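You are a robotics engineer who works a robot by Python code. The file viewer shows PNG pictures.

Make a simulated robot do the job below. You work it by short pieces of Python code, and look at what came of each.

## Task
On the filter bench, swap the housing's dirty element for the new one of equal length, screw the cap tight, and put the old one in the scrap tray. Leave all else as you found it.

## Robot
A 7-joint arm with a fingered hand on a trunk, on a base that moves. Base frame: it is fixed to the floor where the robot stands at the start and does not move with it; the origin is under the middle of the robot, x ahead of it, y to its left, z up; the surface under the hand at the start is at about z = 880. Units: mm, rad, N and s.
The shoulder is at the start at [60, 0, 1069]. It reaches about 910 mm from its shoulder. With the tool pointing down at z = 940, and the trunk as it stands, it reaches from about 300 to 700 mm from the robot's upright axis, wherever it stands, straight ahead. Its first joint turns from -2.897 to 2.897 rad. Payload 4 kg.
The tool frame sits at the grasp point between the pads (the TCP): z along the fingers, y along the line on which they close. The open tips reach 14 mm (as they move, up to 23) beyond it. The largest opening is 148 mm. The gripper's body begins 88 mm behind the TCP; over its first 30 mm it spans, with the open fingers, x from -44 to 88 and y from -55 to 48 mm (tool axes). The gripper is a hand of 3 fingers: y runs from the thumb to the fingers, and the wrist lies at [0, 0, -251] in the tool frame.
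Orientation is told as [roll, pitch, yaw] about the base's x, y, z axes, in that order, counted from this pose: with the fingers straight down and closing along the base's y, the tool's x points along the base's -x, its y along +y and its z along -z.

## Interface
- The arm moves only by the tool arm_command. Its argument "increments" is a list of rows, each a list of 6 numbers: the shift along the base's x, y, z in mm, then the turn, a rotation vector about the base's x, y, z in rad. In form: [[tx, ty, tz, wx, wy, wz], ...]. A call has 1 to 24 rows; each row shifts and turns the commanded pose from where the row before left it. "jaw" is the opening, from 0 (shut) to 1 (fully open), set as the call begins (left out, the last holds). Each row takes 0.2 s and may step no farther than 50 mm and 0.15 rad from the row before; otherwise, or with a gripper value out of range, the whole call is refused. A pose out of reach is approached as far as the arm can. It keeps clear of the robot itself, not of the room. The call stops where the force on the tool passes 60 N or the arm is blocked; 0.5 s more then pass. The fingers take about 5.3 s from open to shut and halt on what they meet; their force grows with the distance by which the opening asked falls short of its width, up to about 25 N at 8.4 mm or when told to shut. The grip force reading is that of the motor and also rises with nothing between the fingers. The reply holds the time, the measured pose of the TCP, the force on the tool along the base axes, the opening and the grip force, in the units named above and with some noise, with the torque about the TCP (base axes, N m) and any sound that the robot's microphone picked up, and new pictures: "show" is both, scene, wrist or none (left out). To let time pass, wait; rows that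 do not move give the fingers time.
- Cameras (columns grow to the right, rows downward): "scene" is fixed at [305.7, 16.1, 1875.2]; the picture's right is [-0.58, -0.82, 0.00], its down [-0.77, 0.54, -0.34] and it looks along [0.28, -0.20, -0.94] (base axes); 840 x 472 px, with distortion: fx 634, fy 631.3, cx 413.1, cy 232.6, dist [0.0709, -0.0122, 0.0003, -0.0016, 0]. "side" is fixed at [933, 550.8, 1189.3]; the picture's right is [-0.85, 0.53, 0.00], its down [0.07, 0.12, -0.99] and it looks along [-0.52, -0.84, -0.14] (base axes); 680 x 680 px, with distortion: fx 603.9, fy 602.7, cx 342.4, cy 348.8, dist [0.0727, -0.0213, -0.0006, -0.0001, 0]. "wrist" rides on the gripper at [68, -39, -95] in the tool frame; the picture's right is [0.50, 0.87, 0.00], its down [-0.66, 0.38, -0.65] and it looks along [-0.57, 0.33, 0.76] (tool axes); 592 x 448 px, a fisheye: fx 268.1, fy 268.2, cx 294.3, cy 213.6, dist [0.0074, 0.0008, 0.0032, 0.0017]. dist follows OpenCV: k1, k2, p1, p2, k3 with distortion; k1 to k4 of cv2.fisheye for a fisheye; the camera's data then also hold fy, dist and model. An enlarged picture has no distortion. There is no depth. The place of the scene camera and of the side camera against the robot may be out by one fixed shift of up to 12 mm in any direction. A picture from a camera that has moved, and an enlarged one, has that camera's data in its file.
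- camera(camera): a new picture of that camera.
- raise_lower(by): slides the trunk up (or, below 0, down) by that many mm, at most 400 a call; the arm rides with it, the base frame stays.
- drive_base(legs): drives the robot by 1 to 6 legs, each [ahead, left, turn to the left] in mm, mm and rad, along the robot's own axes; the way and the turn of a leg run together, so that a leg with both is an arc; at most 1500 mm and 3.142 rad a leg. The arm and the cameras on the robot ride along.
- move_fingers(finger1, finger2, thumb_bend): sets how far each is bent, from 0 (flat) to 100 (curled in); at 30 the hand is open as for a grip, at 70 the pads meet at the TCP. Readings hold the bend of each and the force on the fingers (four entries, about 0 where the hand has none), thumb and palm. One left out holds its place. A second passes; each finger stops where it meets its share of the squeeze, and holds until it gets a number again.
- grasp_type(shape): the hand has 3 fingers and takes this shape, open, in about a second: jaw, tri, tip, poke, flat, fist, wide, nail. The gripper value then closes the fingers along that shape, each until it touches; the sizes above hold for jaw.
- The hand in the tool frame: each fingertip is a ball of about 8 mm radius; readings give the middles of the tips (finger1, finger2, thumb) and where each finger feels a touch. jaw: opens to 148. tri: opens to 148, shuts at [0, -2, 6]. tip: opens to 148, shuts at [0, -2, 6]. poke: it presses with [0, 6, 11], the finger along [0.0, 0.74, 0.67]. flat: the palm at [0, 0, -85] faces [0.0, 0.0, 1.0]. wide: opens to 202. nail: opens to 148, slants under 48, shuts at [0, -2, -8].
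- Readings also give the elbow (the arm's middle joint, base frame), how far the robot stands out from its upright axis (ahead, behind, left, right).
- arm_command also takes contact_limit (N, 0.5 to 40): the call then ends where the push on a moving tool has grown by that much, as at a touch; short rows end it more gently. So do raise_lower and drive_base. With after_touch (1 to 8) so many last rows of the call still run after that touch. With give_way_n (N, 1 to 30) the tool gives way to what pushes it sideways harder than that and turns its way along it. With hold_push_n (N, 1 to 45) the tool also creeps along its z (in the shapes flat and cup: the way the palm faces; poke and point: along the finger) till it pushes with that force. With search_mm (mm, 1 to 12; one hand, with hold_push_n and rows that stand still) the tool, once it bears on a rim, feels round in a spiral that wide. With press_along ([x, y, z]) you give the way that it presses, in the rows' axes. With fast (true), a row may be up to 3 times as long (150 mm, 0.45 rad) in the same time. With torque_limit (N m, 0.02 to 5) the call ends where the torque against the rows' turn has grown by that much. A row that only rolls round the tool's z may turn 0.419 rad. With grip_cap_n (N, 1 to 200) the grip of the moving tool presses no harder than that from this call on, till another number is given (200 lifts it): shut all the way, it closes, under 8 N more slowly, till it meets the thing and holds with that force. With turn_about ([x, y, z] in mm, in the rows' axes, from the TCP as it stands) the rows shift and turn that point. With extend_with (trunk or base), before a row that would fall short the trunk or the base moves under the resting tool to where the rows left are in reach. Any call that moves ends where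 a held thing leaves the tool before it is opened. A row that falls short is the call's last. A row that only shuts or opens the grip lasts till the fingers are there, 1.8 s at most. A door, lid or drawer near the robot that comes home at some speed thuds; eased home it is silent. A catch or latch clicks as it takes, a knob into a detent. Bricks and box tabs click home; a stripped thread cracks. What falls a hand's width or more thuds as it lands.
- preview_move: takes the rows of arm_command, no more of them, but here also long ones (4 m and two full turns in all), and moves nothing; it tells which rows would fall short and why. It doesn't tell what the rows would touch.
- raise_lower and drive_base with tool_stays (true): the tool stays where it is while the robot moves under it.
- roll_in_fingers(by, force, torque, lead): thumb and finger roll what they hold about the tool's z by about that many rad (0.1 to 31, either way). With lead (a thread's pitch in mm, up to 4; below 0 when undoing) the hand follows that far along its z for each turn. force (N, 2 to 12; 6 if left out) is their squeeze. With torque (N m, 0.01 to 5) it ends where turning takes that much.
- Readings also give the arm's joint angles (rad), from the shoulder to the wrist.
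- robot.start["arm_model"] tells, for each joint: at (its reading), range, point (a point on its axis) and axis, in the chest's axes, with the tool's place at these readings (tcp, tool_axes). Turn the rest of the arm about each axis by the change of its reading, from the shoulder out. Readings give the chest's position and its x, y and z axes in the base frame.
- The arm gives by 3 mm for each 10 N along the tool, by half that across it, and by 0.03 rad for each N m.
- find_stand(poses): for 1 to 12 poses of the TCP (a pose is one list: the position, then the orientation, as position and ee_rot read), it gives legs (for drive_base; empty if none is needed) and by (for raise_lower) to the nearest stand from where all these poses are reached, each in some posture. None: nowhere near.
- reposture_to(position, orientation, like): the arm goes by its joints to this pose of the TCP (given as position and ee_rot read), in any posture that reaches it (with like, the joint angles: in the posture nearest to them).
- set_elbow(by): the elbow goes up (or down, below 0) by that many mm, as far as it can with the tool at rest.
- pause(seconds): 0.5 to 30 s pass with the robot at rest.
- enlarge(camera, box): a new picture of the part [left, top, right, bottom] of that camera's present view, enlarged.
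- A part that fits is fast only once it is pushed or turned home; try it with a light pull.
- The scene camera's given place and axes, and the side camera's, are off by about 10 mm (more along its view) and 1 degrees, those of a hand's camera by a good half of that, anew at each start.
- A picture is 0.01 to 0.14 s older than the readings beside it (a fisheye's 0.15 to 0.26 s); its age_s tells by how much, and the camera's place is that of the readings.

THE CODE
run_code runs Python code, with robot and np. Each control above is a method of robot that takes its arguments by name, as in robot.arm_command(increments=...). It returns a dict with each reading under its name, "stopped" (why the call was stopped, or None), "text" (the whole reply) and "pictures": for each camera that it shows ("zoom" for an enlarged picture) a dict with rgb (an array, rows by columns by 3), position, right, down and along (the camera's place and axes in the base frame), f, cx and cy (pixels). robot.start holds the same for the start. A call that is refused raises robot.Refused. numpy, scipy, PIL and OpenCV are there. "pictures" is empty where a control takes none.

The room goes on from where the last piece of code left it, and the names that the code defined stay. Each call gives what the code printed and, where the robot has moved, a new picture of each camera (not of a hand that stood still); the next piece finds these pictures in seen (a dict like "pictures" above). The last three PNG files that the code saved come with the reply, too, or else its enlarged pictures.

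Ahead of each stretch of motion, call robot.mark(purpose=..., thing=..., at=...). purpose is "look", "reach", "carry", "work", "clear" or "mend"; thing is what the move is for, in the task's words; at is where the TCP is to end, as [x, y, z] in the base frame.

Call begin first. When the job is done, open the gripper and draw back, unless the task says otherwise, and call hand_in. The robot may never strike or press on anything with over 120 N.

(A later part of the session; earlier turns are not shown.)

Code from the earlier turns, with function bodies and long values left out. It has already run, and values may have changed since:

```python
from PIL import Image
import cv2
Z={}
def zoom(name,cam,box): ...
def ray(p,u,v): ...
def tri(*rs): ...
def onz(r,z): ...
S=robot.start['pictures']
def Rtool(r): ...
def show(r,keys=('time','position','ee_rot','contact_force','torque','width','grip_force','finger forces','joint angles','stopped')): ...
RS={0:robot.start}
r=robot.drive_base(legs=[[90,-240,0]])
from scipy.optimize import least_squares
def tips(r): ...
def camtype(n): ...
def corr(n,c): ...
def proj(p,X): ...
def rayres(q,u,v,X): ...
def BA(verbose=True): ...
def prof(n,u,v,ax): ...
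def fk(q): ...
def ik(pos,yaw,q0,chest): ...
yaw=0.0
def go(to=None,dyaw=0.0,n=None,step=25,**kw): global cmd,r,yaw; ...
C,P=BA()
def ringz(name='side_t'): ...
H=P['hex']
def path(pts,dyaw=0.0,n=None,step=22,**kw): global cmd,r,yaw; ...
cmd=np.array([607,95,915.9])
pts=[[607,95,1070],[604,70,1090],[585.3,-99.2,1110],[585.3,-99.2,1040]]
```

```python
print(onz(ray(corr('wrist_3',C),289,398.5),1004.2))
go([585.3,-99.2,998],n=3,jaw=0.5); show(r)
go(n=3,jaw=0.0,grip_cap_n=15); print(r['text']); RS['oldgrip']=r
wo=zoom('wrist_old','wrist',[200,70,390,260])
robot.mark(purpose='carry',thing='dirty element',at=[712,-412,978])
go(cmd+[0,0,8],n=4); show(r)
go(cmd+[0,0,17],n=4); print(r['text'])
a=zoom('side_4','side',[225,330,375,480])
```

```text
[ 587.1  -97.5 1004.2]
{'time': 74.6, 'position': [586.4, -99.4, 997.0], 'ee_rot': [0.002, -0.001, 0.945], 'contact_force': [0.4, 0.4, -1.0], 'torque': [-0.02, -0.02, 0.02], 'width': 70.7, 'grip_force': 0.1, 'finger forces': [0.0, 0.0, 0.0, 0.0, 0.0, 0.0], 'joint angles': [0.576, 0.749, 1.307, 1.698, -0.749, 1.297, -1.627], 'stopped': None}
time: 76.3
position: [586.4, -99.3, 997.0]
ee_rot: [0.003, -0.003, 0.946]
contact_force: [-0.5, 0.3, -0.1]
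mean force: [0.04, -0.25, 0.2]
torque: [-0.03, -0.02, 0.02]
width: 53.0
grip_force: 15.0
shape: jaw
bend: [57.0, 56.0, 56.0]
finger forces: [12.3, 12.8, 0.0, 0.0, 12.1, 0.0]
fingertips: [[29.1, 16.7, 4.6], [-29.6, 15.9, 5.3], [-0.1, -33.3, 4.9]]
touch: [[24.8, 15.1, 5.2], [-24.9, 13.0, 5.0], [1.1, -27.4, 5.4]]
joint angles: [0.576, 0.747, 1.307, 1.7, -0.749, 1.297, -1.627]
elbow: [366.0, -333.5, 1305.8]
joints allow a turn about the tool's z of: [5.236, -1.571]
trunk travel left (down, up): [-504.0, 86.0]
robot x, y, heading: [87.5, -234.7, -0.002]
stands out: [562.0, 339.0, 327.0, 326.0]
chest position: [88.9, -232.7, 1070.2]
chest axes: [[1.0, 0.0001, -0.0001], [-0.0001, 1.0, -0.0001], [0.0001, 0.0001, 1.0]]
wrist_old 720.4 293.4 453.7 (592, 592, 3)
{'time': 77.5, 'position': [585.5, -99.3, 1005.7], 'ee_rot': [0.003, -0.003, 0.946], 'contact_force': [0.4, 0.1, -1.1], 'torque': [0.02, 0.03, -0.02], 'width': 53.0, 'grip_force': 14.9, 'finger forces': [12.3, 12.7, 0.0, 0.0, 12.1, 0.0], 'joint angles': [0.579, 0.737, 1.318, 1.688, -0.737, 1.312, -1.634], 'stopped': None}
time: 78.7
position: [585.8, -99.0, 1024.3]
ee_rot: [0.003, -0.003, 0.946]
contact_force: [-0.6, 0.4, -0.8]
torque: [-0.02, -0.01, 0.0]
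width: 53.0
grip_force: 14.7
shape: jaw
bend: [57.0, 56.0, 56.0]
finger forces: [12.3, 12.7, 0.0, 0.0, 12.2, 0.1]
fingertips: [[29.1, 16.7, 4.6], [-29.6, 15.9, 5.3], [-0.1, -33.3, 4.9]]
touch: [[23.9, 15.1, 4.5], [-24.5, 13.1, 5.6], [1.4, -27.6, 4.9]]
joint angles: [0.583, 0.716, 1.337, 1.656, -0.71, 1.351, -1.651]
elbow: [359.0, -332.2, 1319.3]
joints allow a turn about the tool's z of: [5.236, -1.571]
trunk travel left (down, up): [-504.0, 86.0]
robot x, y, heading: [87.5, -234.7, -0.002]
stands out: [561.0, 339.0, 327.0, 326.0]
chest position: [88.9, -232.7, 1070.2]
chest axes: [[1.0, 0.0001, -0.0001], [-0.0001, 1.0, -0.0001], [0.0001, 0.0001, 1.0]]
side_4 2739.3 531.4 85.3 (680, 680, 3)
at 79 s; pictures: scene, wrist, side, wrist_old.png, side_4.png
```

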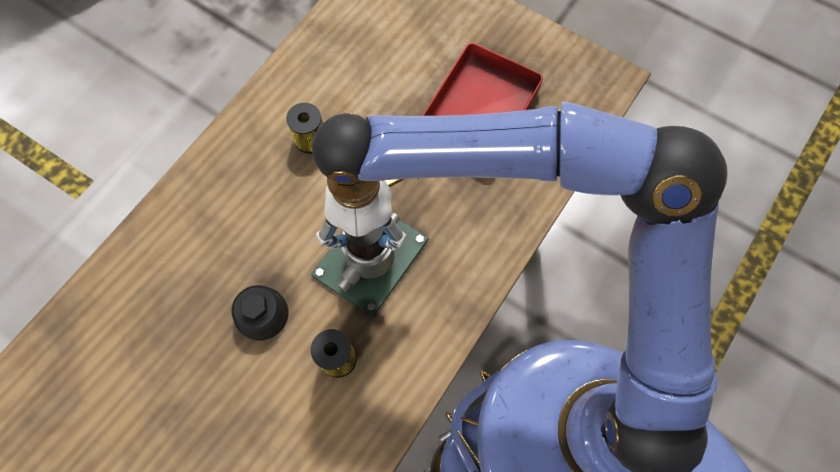

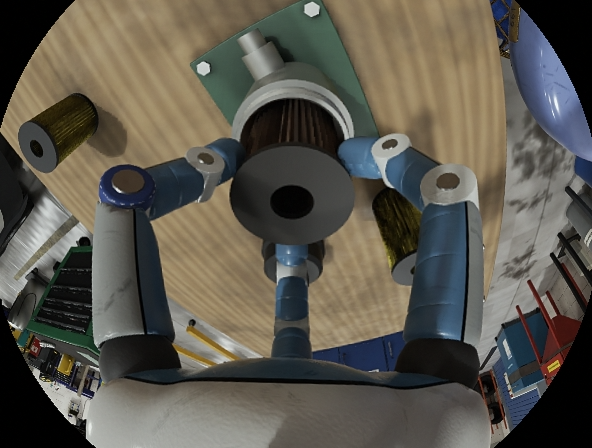

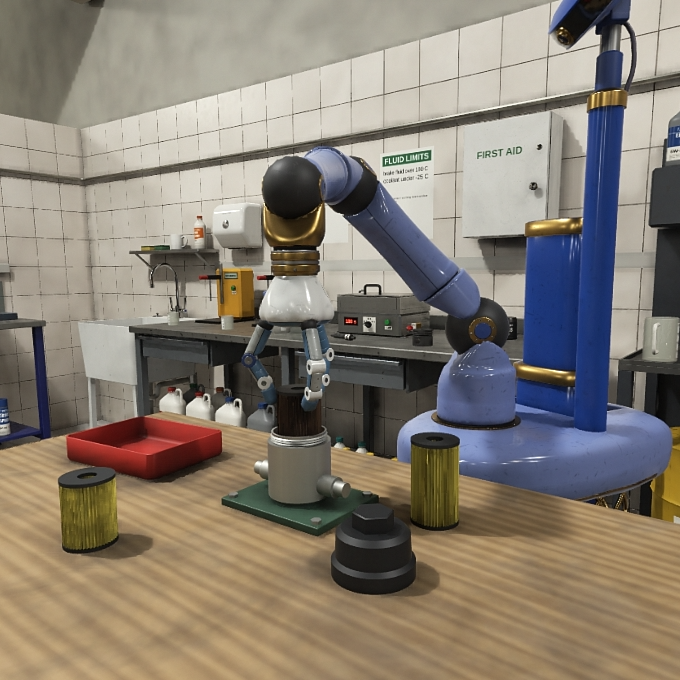

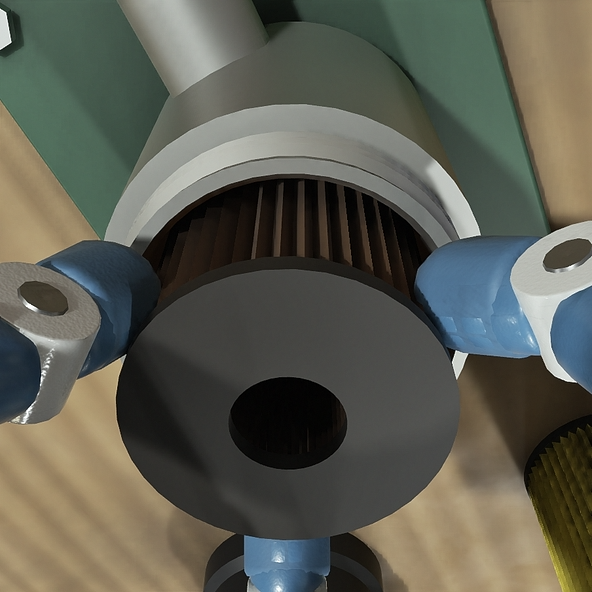

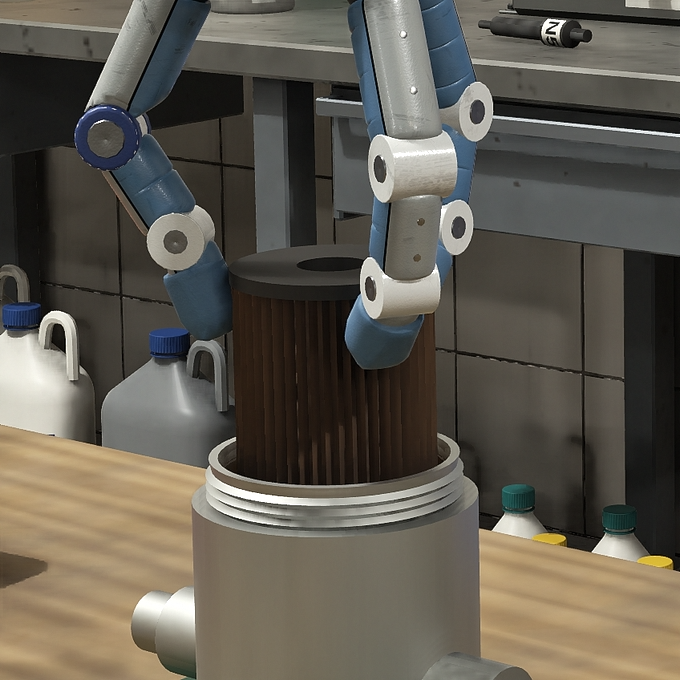

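```python
go([585.3,-99.2,1092],n=5); show(r)
a=zoom('side_5','side',[225,310,375,460])
qs=corr('scene_tray',C);qd=corr('side_tray',C)
for (u,v),(u2,v2) in [((355,42),(44,322)),((588,148),(327,250)),((432,429),(627,305)),((189,310),(355,395))]:
    print(tri(ray(qs,u,v),ray(qd,u2,v2)))
```

```text
{'time': 80.8, 'position': [584.6, -97.5, 1090.3], 'ee_rot': [0.003, -0.003, 0.946], 'contact_force': [-0.1, 0.2, -0.9], 'torque': [-0.01, 0.03, 0.01], 'width': 53.0, 'grip_force': 14.9, 'finger forces': [12.3, 12.8, 0.0, 0.0, 12.1, 0.0], 'joint angles': [0.576, 0.651, 1.382, 1.506, -0.637, 1.506, -1.712], 'stopped': None}
side_5 2737.9 531.3 176.1 (680, 680, 3)
(array([ 804.3, -464.4,  920.9]), [0.2, 0.2])
(array([ 675.2, -525.8,  920.9]), [1.0, 1.0])
(array([ 592.8, -354.5,  919.9]), [0.3, 0.3])
(array([ 722.1, -292.5,  919.8]), [0.5, 0.5])
at 81 s; pictures: scene, wrist, side, side_5.png
```

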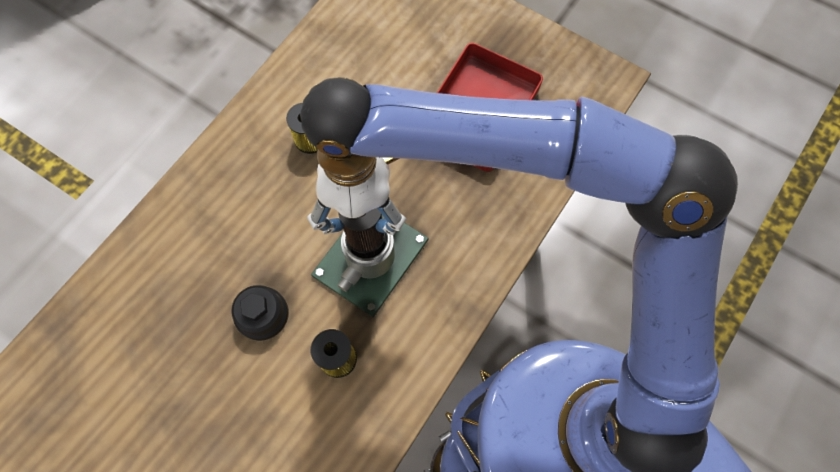

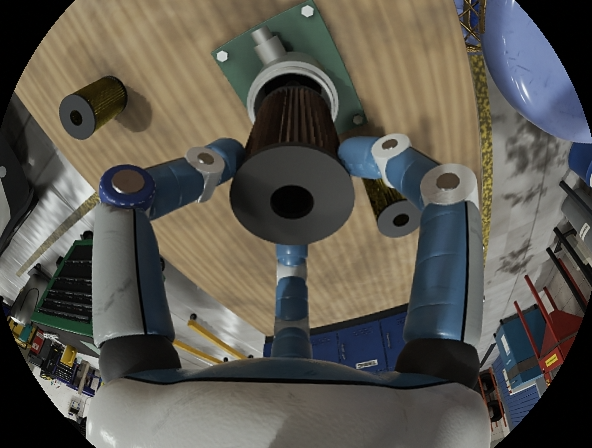

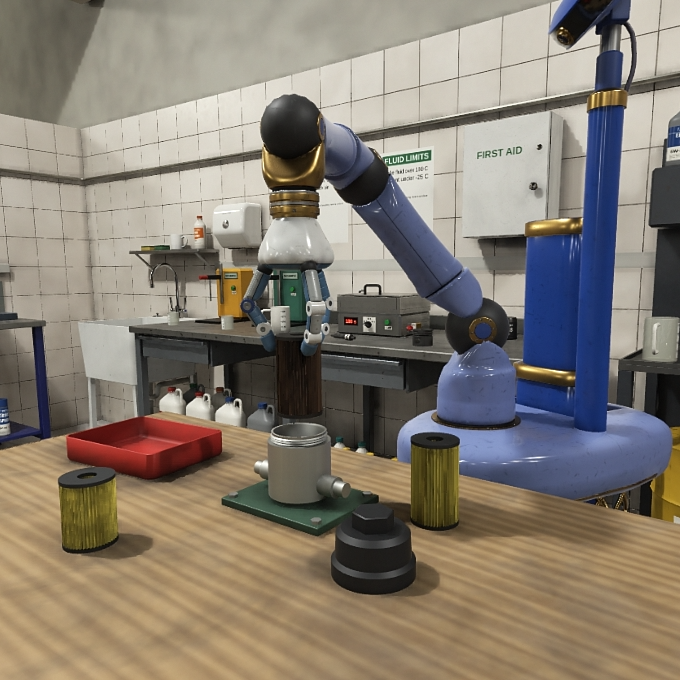

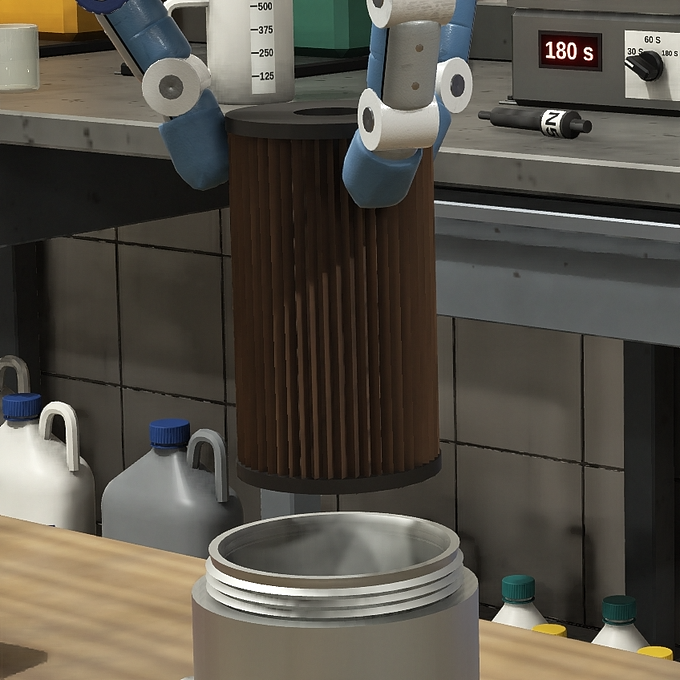

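```python
print('old',[prof('side_5',u,v,H) for u,v in [(226,114),(330,111),(237,473),(441,465)]])
pts=[[630,-220,1110],[695,-403,1110],[695,-403,986]]
print(path(pts,dry=True))
path(pts,-0.4,step=24); show(r)
go(cmd+[0,0,-16],n=8,contact_limit=2.5); print(r['text'])
a=zoom('side_6','side',[55,330,235,510]); b=zoom('scene_6','scene',[300,200,440,279])
```

```text
old [(-26.9, 1098.9), (1.3, 1099.0), (-26.6, 998.8), (30.0, 999.4)]
[[ 585.3  -99.2 1092. ]
 [ 589.2 -109.8 1093.5]
 [ 594.3 -123.6 1095.3]
 [ 600.4 -140.3 1097.1]
 [ 607.4 -159.4 1098.7]
 [ 615.1 -180.6 1099.9]
 [ 623.4 -203.5 1100.5]
 [ 632.1 -227.5 1100.2]
 [ 641.1 -252.4 1098.7]
 [ 650.1 -277.5 1095.7]
 [ 659.1 -302.4 1090.9]
 [ 667.7 -326.4 1083.7]
 [ 675.6 -348.7 1073.9]
 [ 682.6 -368.1 1061.2]
 [ 688.1 -383.6 1045.7]
 [ 691.8 -394.1 1028.6]
 [ 693.9 -400.  1012. ]
 [ 694.8 -402.5  997.4]
 [ 695.  -403.   986. ]]
{'time': 84.4, 'position': [694.1, -402.9, 985.3], 'ee_rot': [0.0, -0.001, 0.543], 'contact_force': [-0.5, 0.1, -1.0], 'torque': [-0.03, -0.01, 0.0], 'width': 52.4, 'grip_force': 14.8, 'finger forces': [12.7, 13.3, 0.0, 0.1, 11.0, 0.0], 'joint angles': [0.82, 0.984, 1.126, 1.134, -0.857, 1.478, -1.97], 'stopped': None}
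time: 86.1
position: [695.1, -403.1, 976.7]
ee_rot: [0.0, -0.001, 0.545]
contact_force: [1.2, -0.6, -1.1]
torque: [0.03, 0.01, 0.02]
width: 52.4
grip_force: 15.1
shape: jaw
bend: [56.0, 56.0, 56.0]
finger forces: [12.9, 13.4, 0.0, 0.0, 11.2, 0.0]
fingertips: [[29.1, 16.7, 4.6], [-28.8, 17.0, 5.8], [-0.1, -33.3, 4.9]]
touch: [[24.0, 14.3, 4.9], [-25.2, 12.9, 6.0], [1.1, -26.9, 5.9]]
joint angles: [0.822, 0.991, 1.119, 1.148, -0.86, 1.461, -1.965]
elbow: [370.1, -425.6, 1238.8]
joints allow a turn about the tool's z of: [5.411, -1.047]
trunk travel left (down, up): [-503.0, 87.0]
robot x, y, heading: [87.5, -234.7, -0.002]
stands out: [656.0, 339.0, 327.0, 326.0]
chest position: [88.7, -234.5, 1067.7]
chest axes: [[1.0, 0.0001, -0.0002], [-0.0001, 1.0, 0.0], [0.0002, 0.0, 1.0]]
stopped in row 6: the force on the tool changed by as much as was asked; the commanded pose now lies on the row's line, as far along as the tool got
side_6 2290.7 1079.2 71.3 (680, 680, 3)
scene_6 3790.1 676.5 195.7 (475, 840, 3)
at 86 s; pictures: scene, wrist, side, side_6.png, scene_6.png
```

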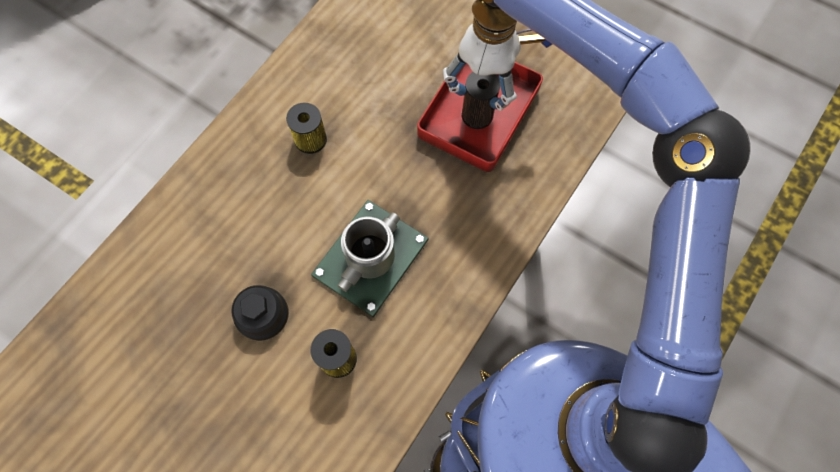

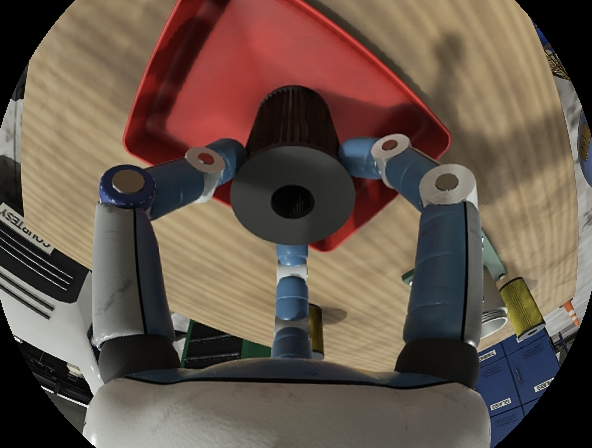

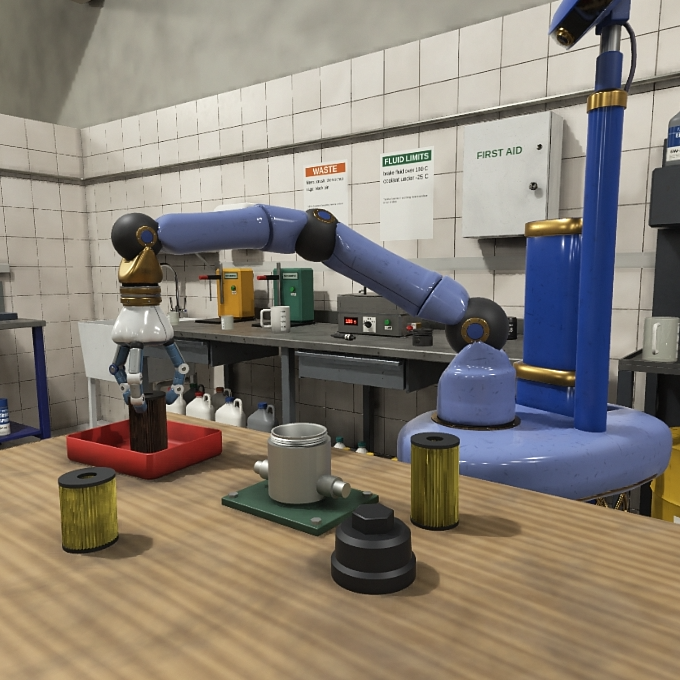

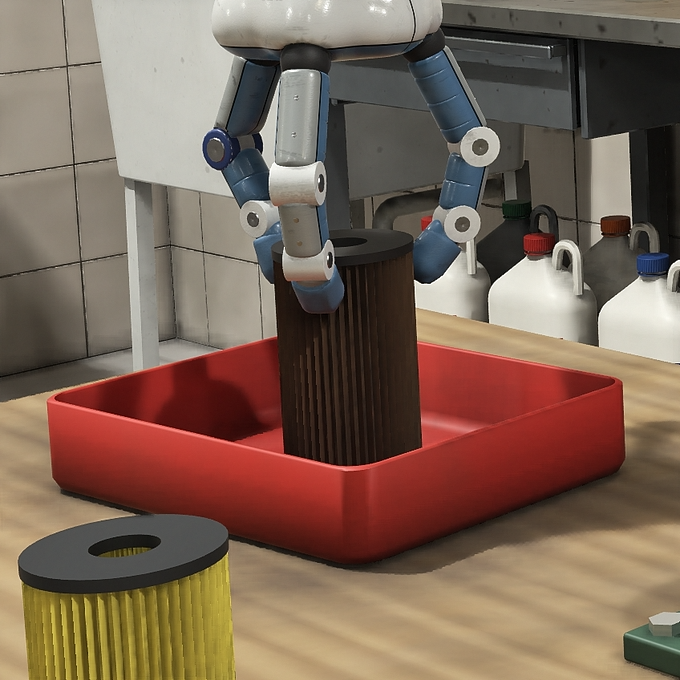

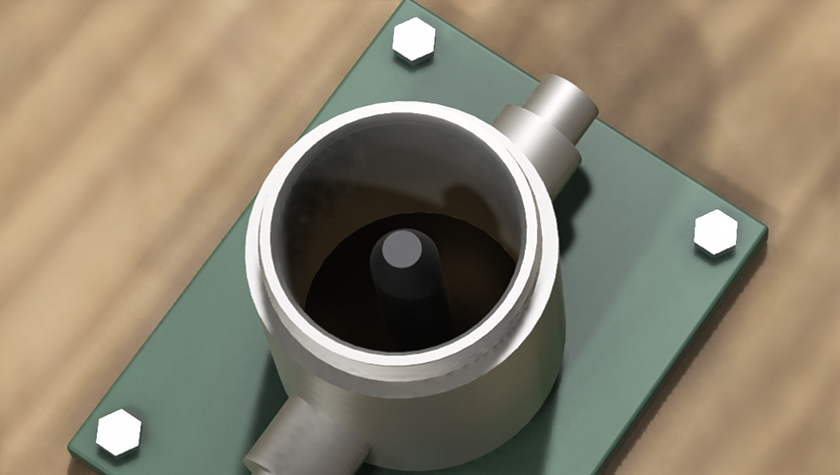

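```python
cmd=np.array([695,-403,976.7])
robot.mark(purpose='clear',thing='dirty element',at=[695,-403,977])
go(n=2,jaw=0.54); show(r)
assert r['width']>72
A=P['A']
robot.mark(purpose='reach',thing='new element of equal length',at=[477,35,974])
pts=[[695,-403,1110],[680,-372,1060],[A[0],A[1],1085],[A[0],A[1],1018]]
print(path(pts,dry=True,step=28))
path(pts,0.4,step=28); show(r); RS[4]=r
w=zoom('wrist_4','wrist',[200,40,390,230]); a=zoom('side_7','side',[350,370,530,550])
```

```text
{'time': 87.6, 'position': [695.3, -403.1, 976.4], 'ee_rot': [0.0, -0.001, 0.545], 'contact_force': [-0.8, -1.3, 0.6], 'torque': [0.04, -0.03, -0.01], 'width': 79.5, 'grip_force': 0.1, 'finger forces': [0.1, 0.0, 0.0, 0.0, 0.0, 0.0], 'joint angles': [0.822, 0.991, 1.119, 1.148, -0.86, 1.461, -1.967], 'stopped': None}
[[ 695.  -403.   976.7]
 [ 694.9 -402.8  990.8]
 [ 694.4 -401.7 1008.6]
 [ 692.2 -397.2 1029.3]
 [ 685.9 -384.5 1048.7]
 [ 675.2 -363.  1060.6]
 [ 662.5 -337.5 1066.6]
 [ 648.8 -309.9 1069.5]
 [ 634.4 -281.  1070.8]
 [ 619.6 -251.2 1070.9]
 [ 604.4 -220.8 1070.3]
 [ 589.2 -190.3 1069. ]
 [ 574.1 -159.9 1067.3]
 [ 559.3 -130.2 1065.1]
 [ 544.9 -101.3 1062.5]
 [ 531.2  -73.8 1059.3]
 [ 518.3  -47.9 1055.6]
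 [ 506.4  -24.2 1051.1]
 [ 495.8   -2.9 1045.8]
 [ 486.8   15.1 1039. ]
 [ 479.9   28.9 1030.1]
 [ 477.1   34.6 1018. ]]
{'time': 92.3, 'position': [475.6, 37.5, 1016.9], 'ee_rot': [-0.001, 0.0, 0.944], 'contact_force': [-0.3, -1.2, -0.7], 'torque': [0.01, 0.01, -0.01], 'width': 79.6, 'grip_force': 0.1, 'finger forces': [0.1, 0.0, 0.1, 0.0, 0.0, 0.0], 'joint angles': [0.274, 0.592, 1.321, 1.796, -0.607, 1.246, -1.297], 'stopped': None}
wrist_4 683.0 293.4 544.7 (592, 592, 3)
side_7 2293.8 -28.3 -80.5 (680, 680, 3)
at 92 s; pictures: scene, wrist, side, wrist_4.png, side_7.png
```

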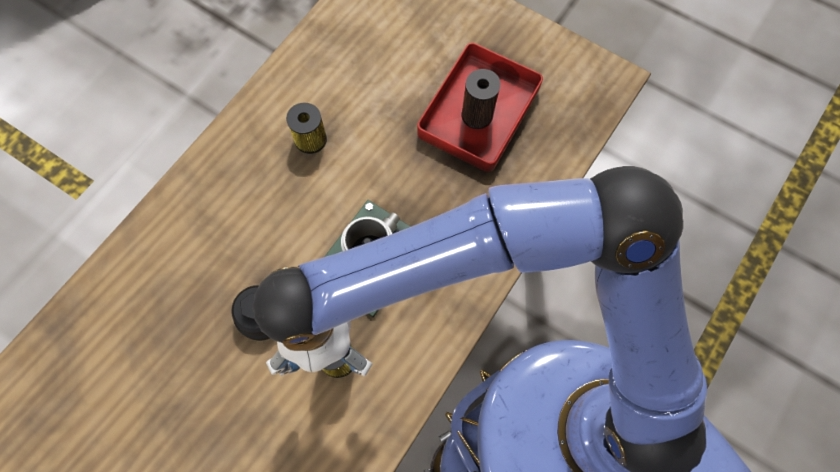

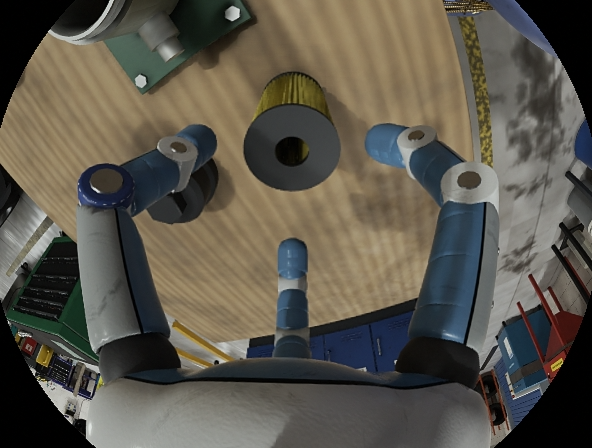

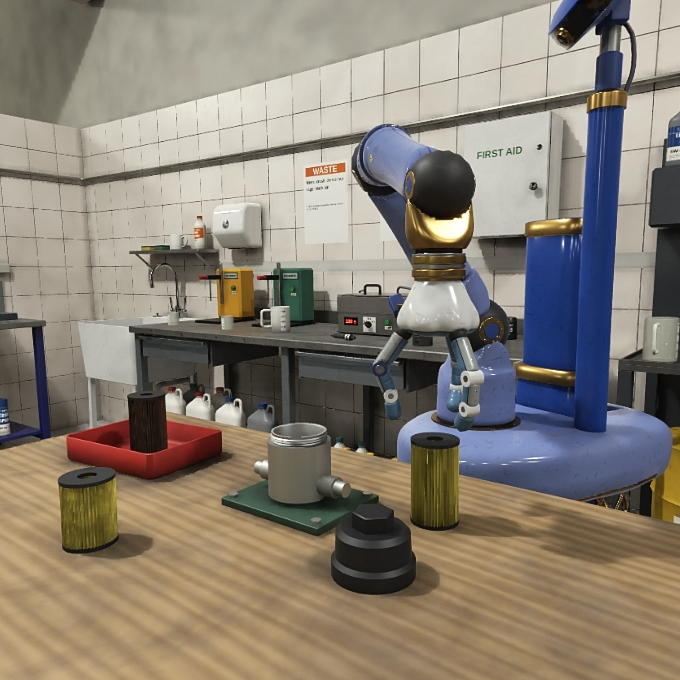

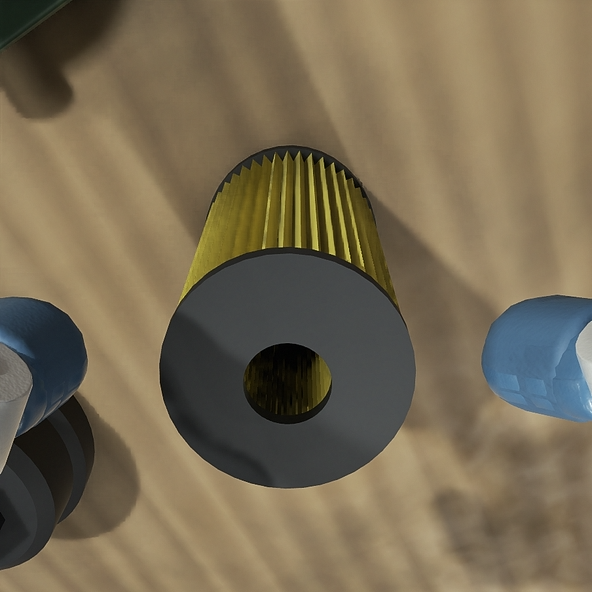

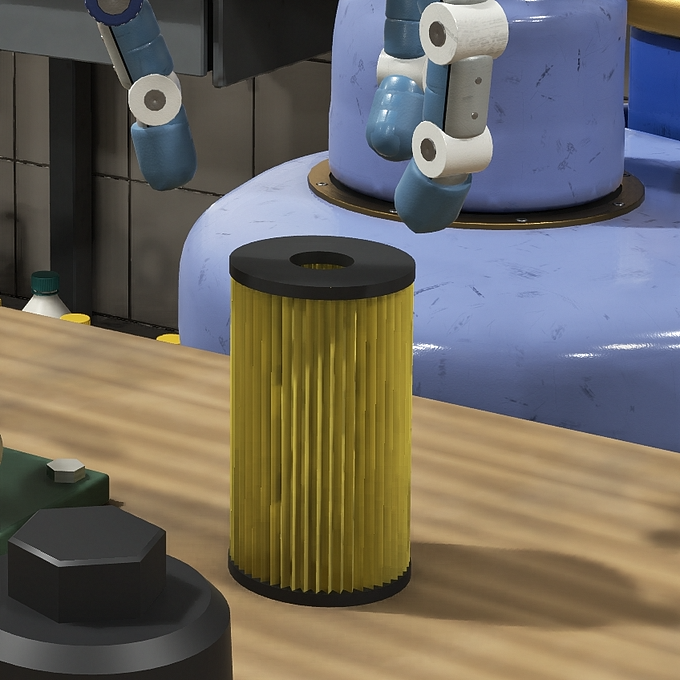

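```python
def tcp_from(n):
    p=Z[n];M=np.array([p['right'],p['down'],p['along']]).T
    Mt=Rtool(RS[0]).T@np.array([S['wrist']['right'],S['wrist']['down'],S['wrist']['along']]).T
    R=M@np.linalg.inv(Mt)
    return p['position']-R@np.array([68,-39.2,-95]),R
for n,uv,z in [('wrist_3',(289,398.5),1004.2),('wrist_old',(288,425),1004.2),('wrist_4',(288,385),980.3)]:
    X=onz(ray(corr(n,C),*uv),z);t,R=tcp_from(n);print(n,X,t,X-t)
```

```text
wrist_3 [ 587.1  -97.5 1004.2] [ 586.1  -99.4 1041.3] [  1.    1.9 -37.1]
wrist_old [ 588.1  -98.5 1004.2] [ 587.4 -100.5  998.5] [0.8 2.  5.7]
wrist_4 [478.2  36.1 980.3] [ 477.3   37.6 1017.6] [  0.9  -1.5 -37.3]
at 92 s; pictures: none, as the robot has not moved
```

```python
go([cmd[0]+0.2,cmd[1]-2.8,974.5],n=3,jaw=0.48); show(r)
go(n=3,jaw=0.0,grip_cap_n=15); print(r['text']); RS['newgrip']=r
wn=zoom('wrist_new','wrist',[200,70,390,260])
Image.fromarray(np.hstack([wo['rgb'],wn['rgb']])).save('m1.png'); a=zoom('side_8','side',[350,370,530,550])
```

```text
{'time': 93.4, 'position': [477.4, 33.7, 975.0], 'ee_rot': [0.0, 0.0, 0.944], 'contact_force': [0.6, -0.7, 0.3], 'torque': [-0.01, 0.01, 0.01], 'width': 71.3, 'grip_force': 0.1, 'finger forces': [0.1, 0.0, 0.1, 0.0, 0.0, 0.0], 'joint angles': [0.248, 0.635, 1.253, 1.866, -0.667, 1.147, -1.265], 'stopped': None}
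time: 95.1
position: [477.5, 33.9, 974.5]
ee_rot: [0.0, -0.001, 0.944]
contact_force: [-0.3, 0.3, -0.4]
mean force: [0.24, 0.01, 0.2]
torque: [0.04, 0.02, 0.0]
width: 50.7
grip_force: 15.4
shape: jaw
bend: [56.0, 56.0, 57.0]
finger forces: [13.8, 14.0, 0.0, 0.1, 13.0, 0.0]
fingertips: [[30.9, 15.6, 5.8], [-30.3, 16.7, 5.7], [0.5, -30.5, 4.9]]
touch: [[25.8, 14.8, 6.4], [-25.6, 15.4, 5.8], [-1.2, -26.2, 5.3]]
joint angles: [0.246, 0.635, 1.253, 1.866, -0.668, 1.145, -1.264]
elbow: [361.3, -247.6, 1333.3]
joints allow a turn about the tool's z of: [4.712, -2.094]
trunk travel left (down, up): [-503.0, 87.0]
robot x, y, heading: [87.5, -234.7, -0.002]
stands out: [453.0, 339.0, 338.0, 326.0]
chest position: [88.6, -234.4, 1067.6]
chest axes: [[1.0, 0.0001, -0.0001], [-0.0001, 1.0, -0.0001], [0.0001, 0.0001, 1.0]]
wrist_new 720.4 293.4 453.7 (592, 592, 3)
side_8 2293.8 -28.3 -80.5 (680, 680, 3)
at 95 s; pictures: scene, wrist, side, wrist_new.png, m1.png, side_8.png
```

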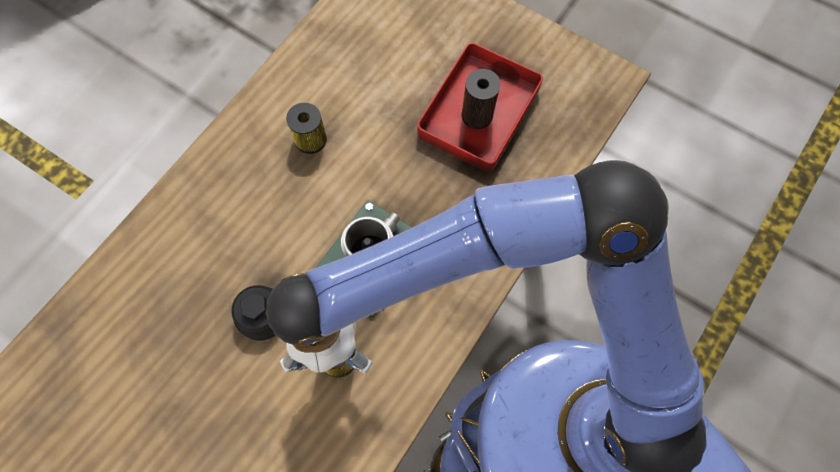

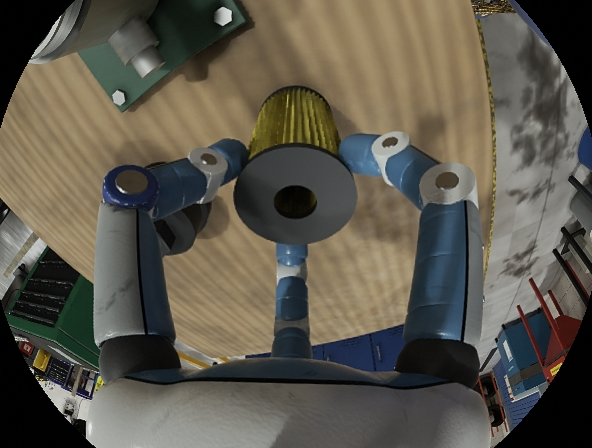

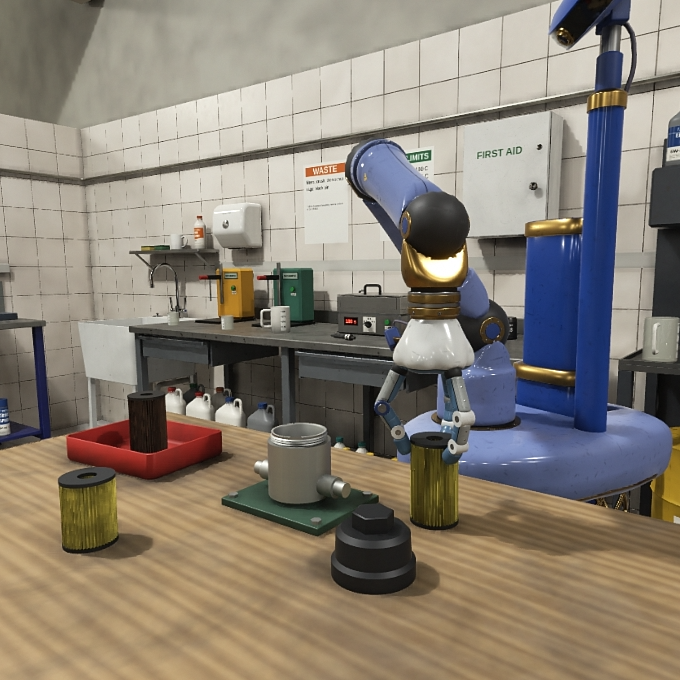

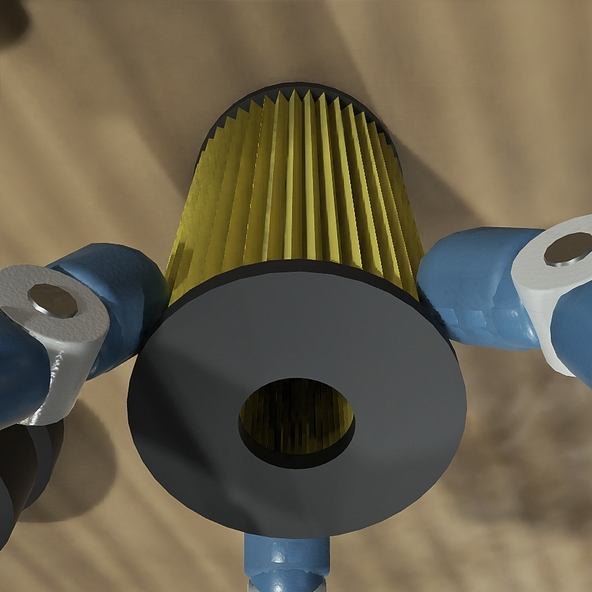

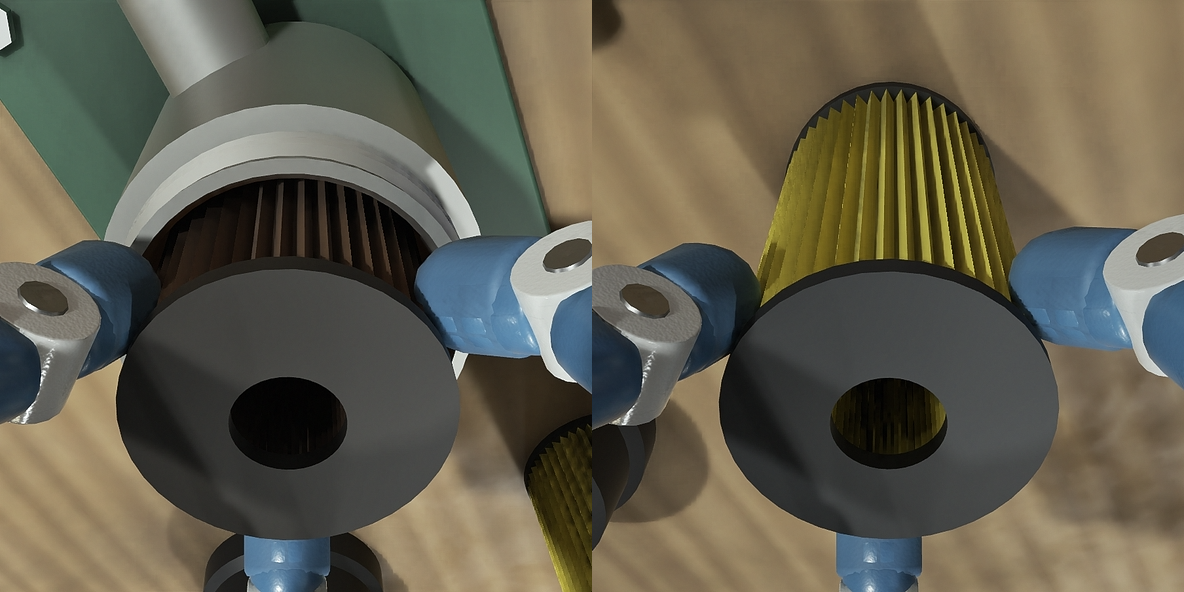

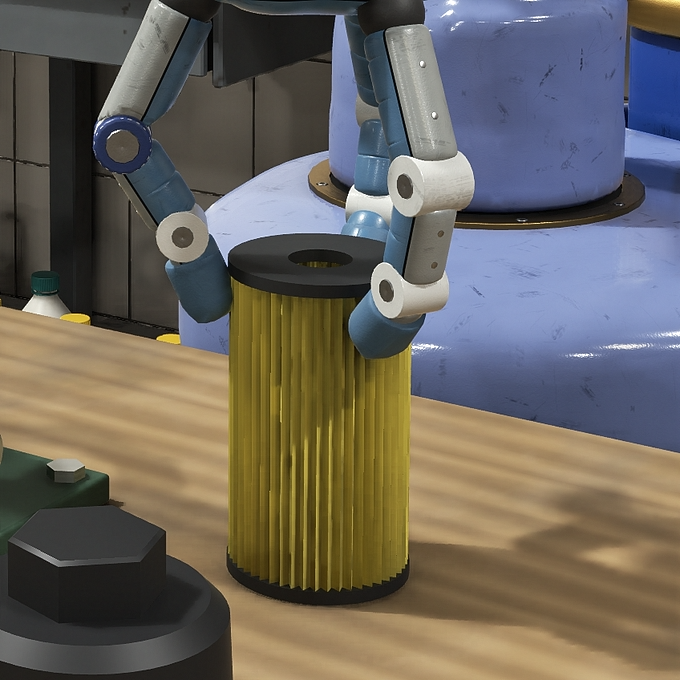

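```python
robot.mark(purpose='carry',thing='new element of equal length',at=[586,-99,997])
pts=[[cmd[0],cmd[1],1100],[500,5,1115],[586.3,-99.2,1120],[586.3,-99.2,1084]]
print(path(pts,dry=True))
path(pts); show(r); RS[5]=r
w=zoom('wrist_5','wrist',[200,30,390,260]); a=zoom('side_9','side',[225,310,375,460]); b=zoom('scene_9','scene',[300,200,440,279])
```

```text
[[ 477.3   31.8  974.5]
 [ 477.4   31.7  986.4]
 [ 477.8   31.2 1002.7]
 [ 479.2   29.6 1022.6]
 [ 482.3   25.8 1044.9]
 [ 488.8   18.  1067.5]
 [ 500.1    4.6 1086.7]
 [ 514.9  -13.2 1099.2]
 [ 531.1  -32.7 1105.6]
 [ 546.9  -51.7 1107.6]
 [ 561.5  -69.3 1106.3]
 [ 573.9  -84.3 1102. ]
 [ 583.1  -95.3 1094.3]
 [ 586.3  -99.2 1084. ]]
{'time': 98.1, 'position': [587.3, -100.9, 1083.9], 'ee_rot': [0.0, 0.0, 0.944], 'contact_force': [-0.1, 0.0, -0.3], 'torque': [0.01, -0.03, 0.03], 'width': 50.7, 'grip_force': 15.0, 'finger forces': [14.8, 15.6, 0.1, 0.0, 12.2, 0.0], 'joint angles': [0.576, 0.653, 1.367, 1.517, -0.639, 1.491, -1.716], 'stopped': None}
wrist_5 569.7 293.8 487.8 (592, 592, 3)
side_9 2737.9 531.3 176.1 (680, 680, 3)
scene_9 3790.1 676.5 195.7 (475, 840, 3)
at 98 s; pictures: scene, wrist, side, wrist_5.png, side_9.png, scene_9.png
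```

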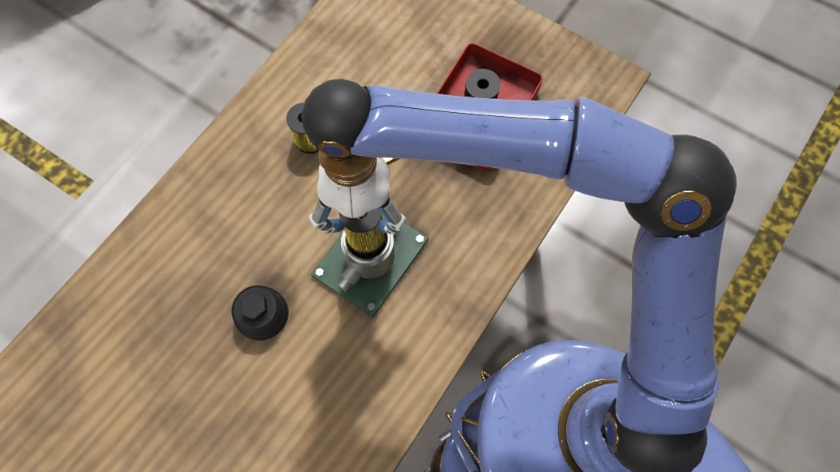

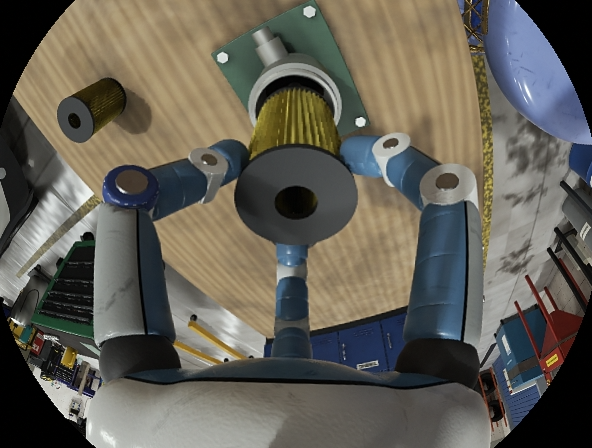

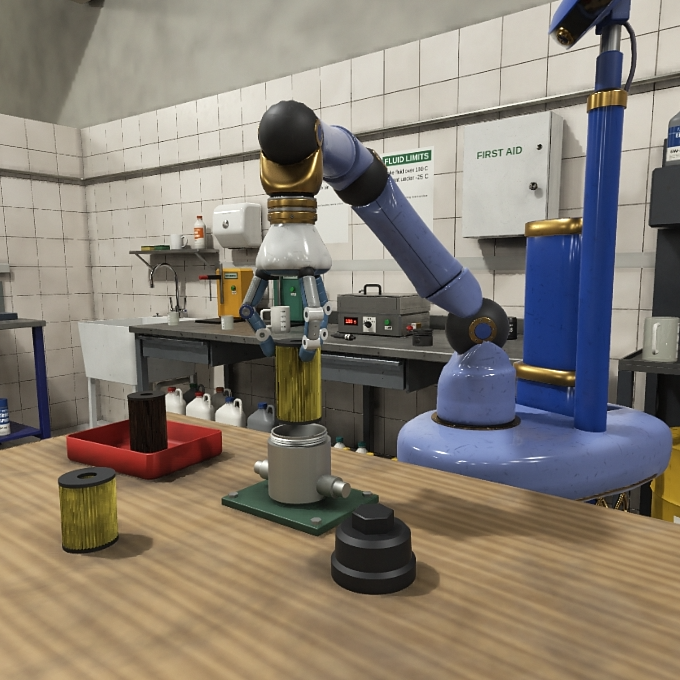

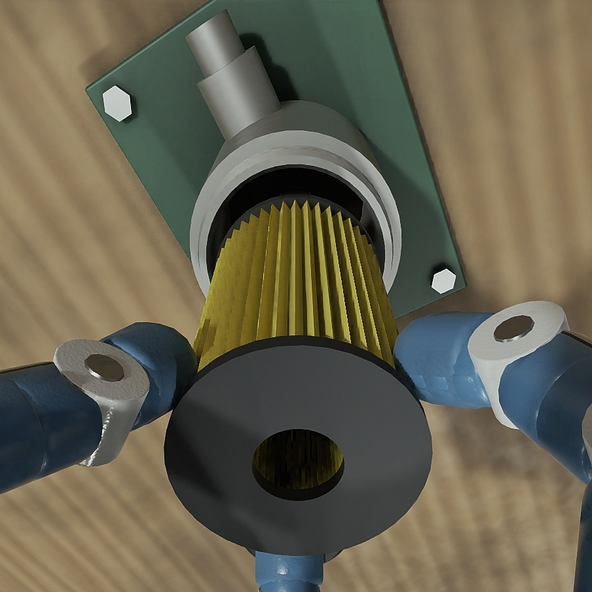

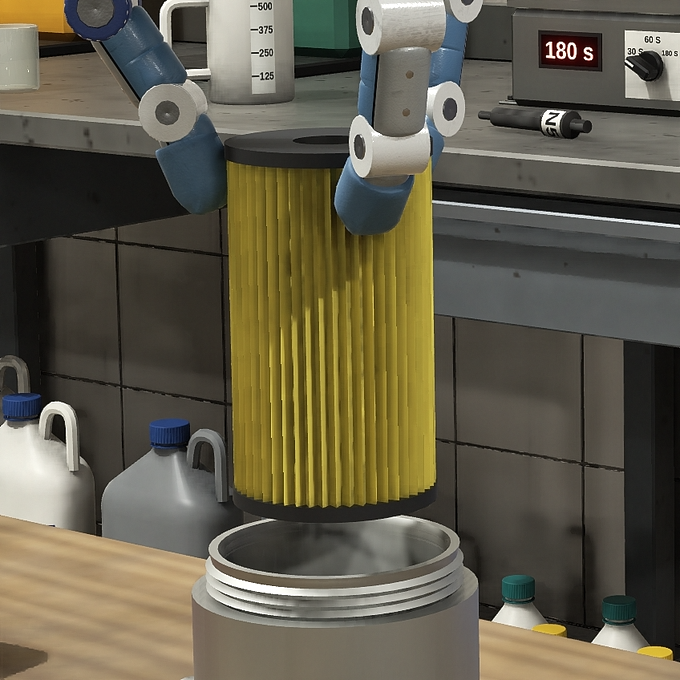

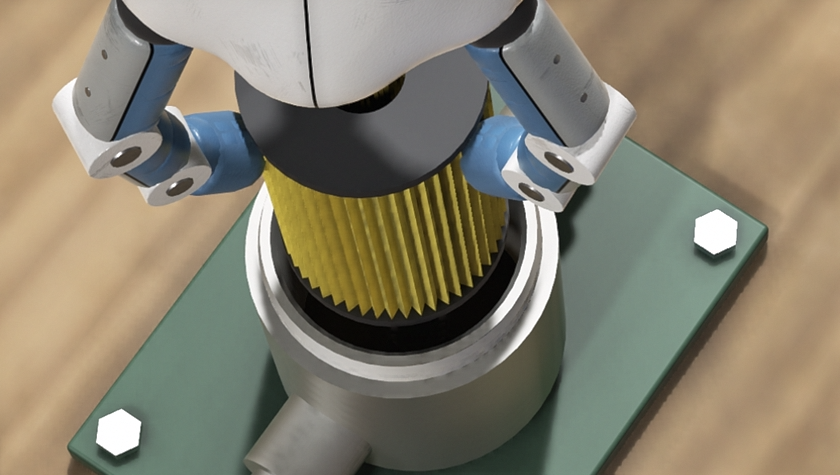

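```python
print('new',[prof('side_9',u,v,H) for u,v in [(224,140),(233,500),(437,493)]],'neck',[prof('side_9',u,v,H) for u,v in [(208,551),(460,542)]])
def circfit(n,pts,z,rad=None):
    X=np.array([onz(ray(corr(n,C),u,v),z)[:2] for u,v in pts])
    f=lambda x: np.linalg.norm(X-x[:2],axis=1)-(x[2] if rad is None else rad)
    s=least_squares(f,np.r_[H[:2] if np.linalg.norm(X.mean(0)-H[:2])<50 else X.mean(0),30]);return s.x,np.abs(s.fun).max().round(2)
def overlay(n,circs,fn,sc=2,gam=0.6):
    im=cv2.resize((255*(Z[n]['rgb']/255.)**gam).astype(np.uint8),None,fx=sc,fy=sc,interpolation=cv2.INTER_CUBIC);q=corr(n,C)
    t=np.linspace(0,2*np.pi,90)
    for c,rad in circs:
        for u,v in proj(q,np.array(c)+rad*np.c_[np.cos(t),np.sin(t),0*t]): cv2.circle(im,(int(round((u+.5)*sc-.5)),int(round((v+.5)*sc-.5))),1,(255,0,0),-1)
    Image.fromarray(im).save(fn)
print(circfit('scene_6',[(271,237),(526,230),(405,112),(392,353)],977.7))
overlay('scene_9',[([H[0],H[1],977.7],32.3),([H[0],H[1],991.3],28.3),([H[0],H[1],1091.3],28.3)],'o1.png')
overlay('wrist_5',[([H[0]+1.5,H[1]+1.5,977.7],32.3),([H[0]+1.5,H[1]+1.5,991.3],28.3),([H[0]+1.5,H[1]+1.5,1091.3],28.3)],'o2.png')
```

```text
new [(-27.7, 1091.8), (-27.9, 991.2), (28.7, 991.4)] neck [(-35.2, 977.1), (34.9, 977.3)]
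(array([585.9, -99.2,  32.1]), np.float64(0.01))
at 98 s; pictures: o1.png, o2.png
```

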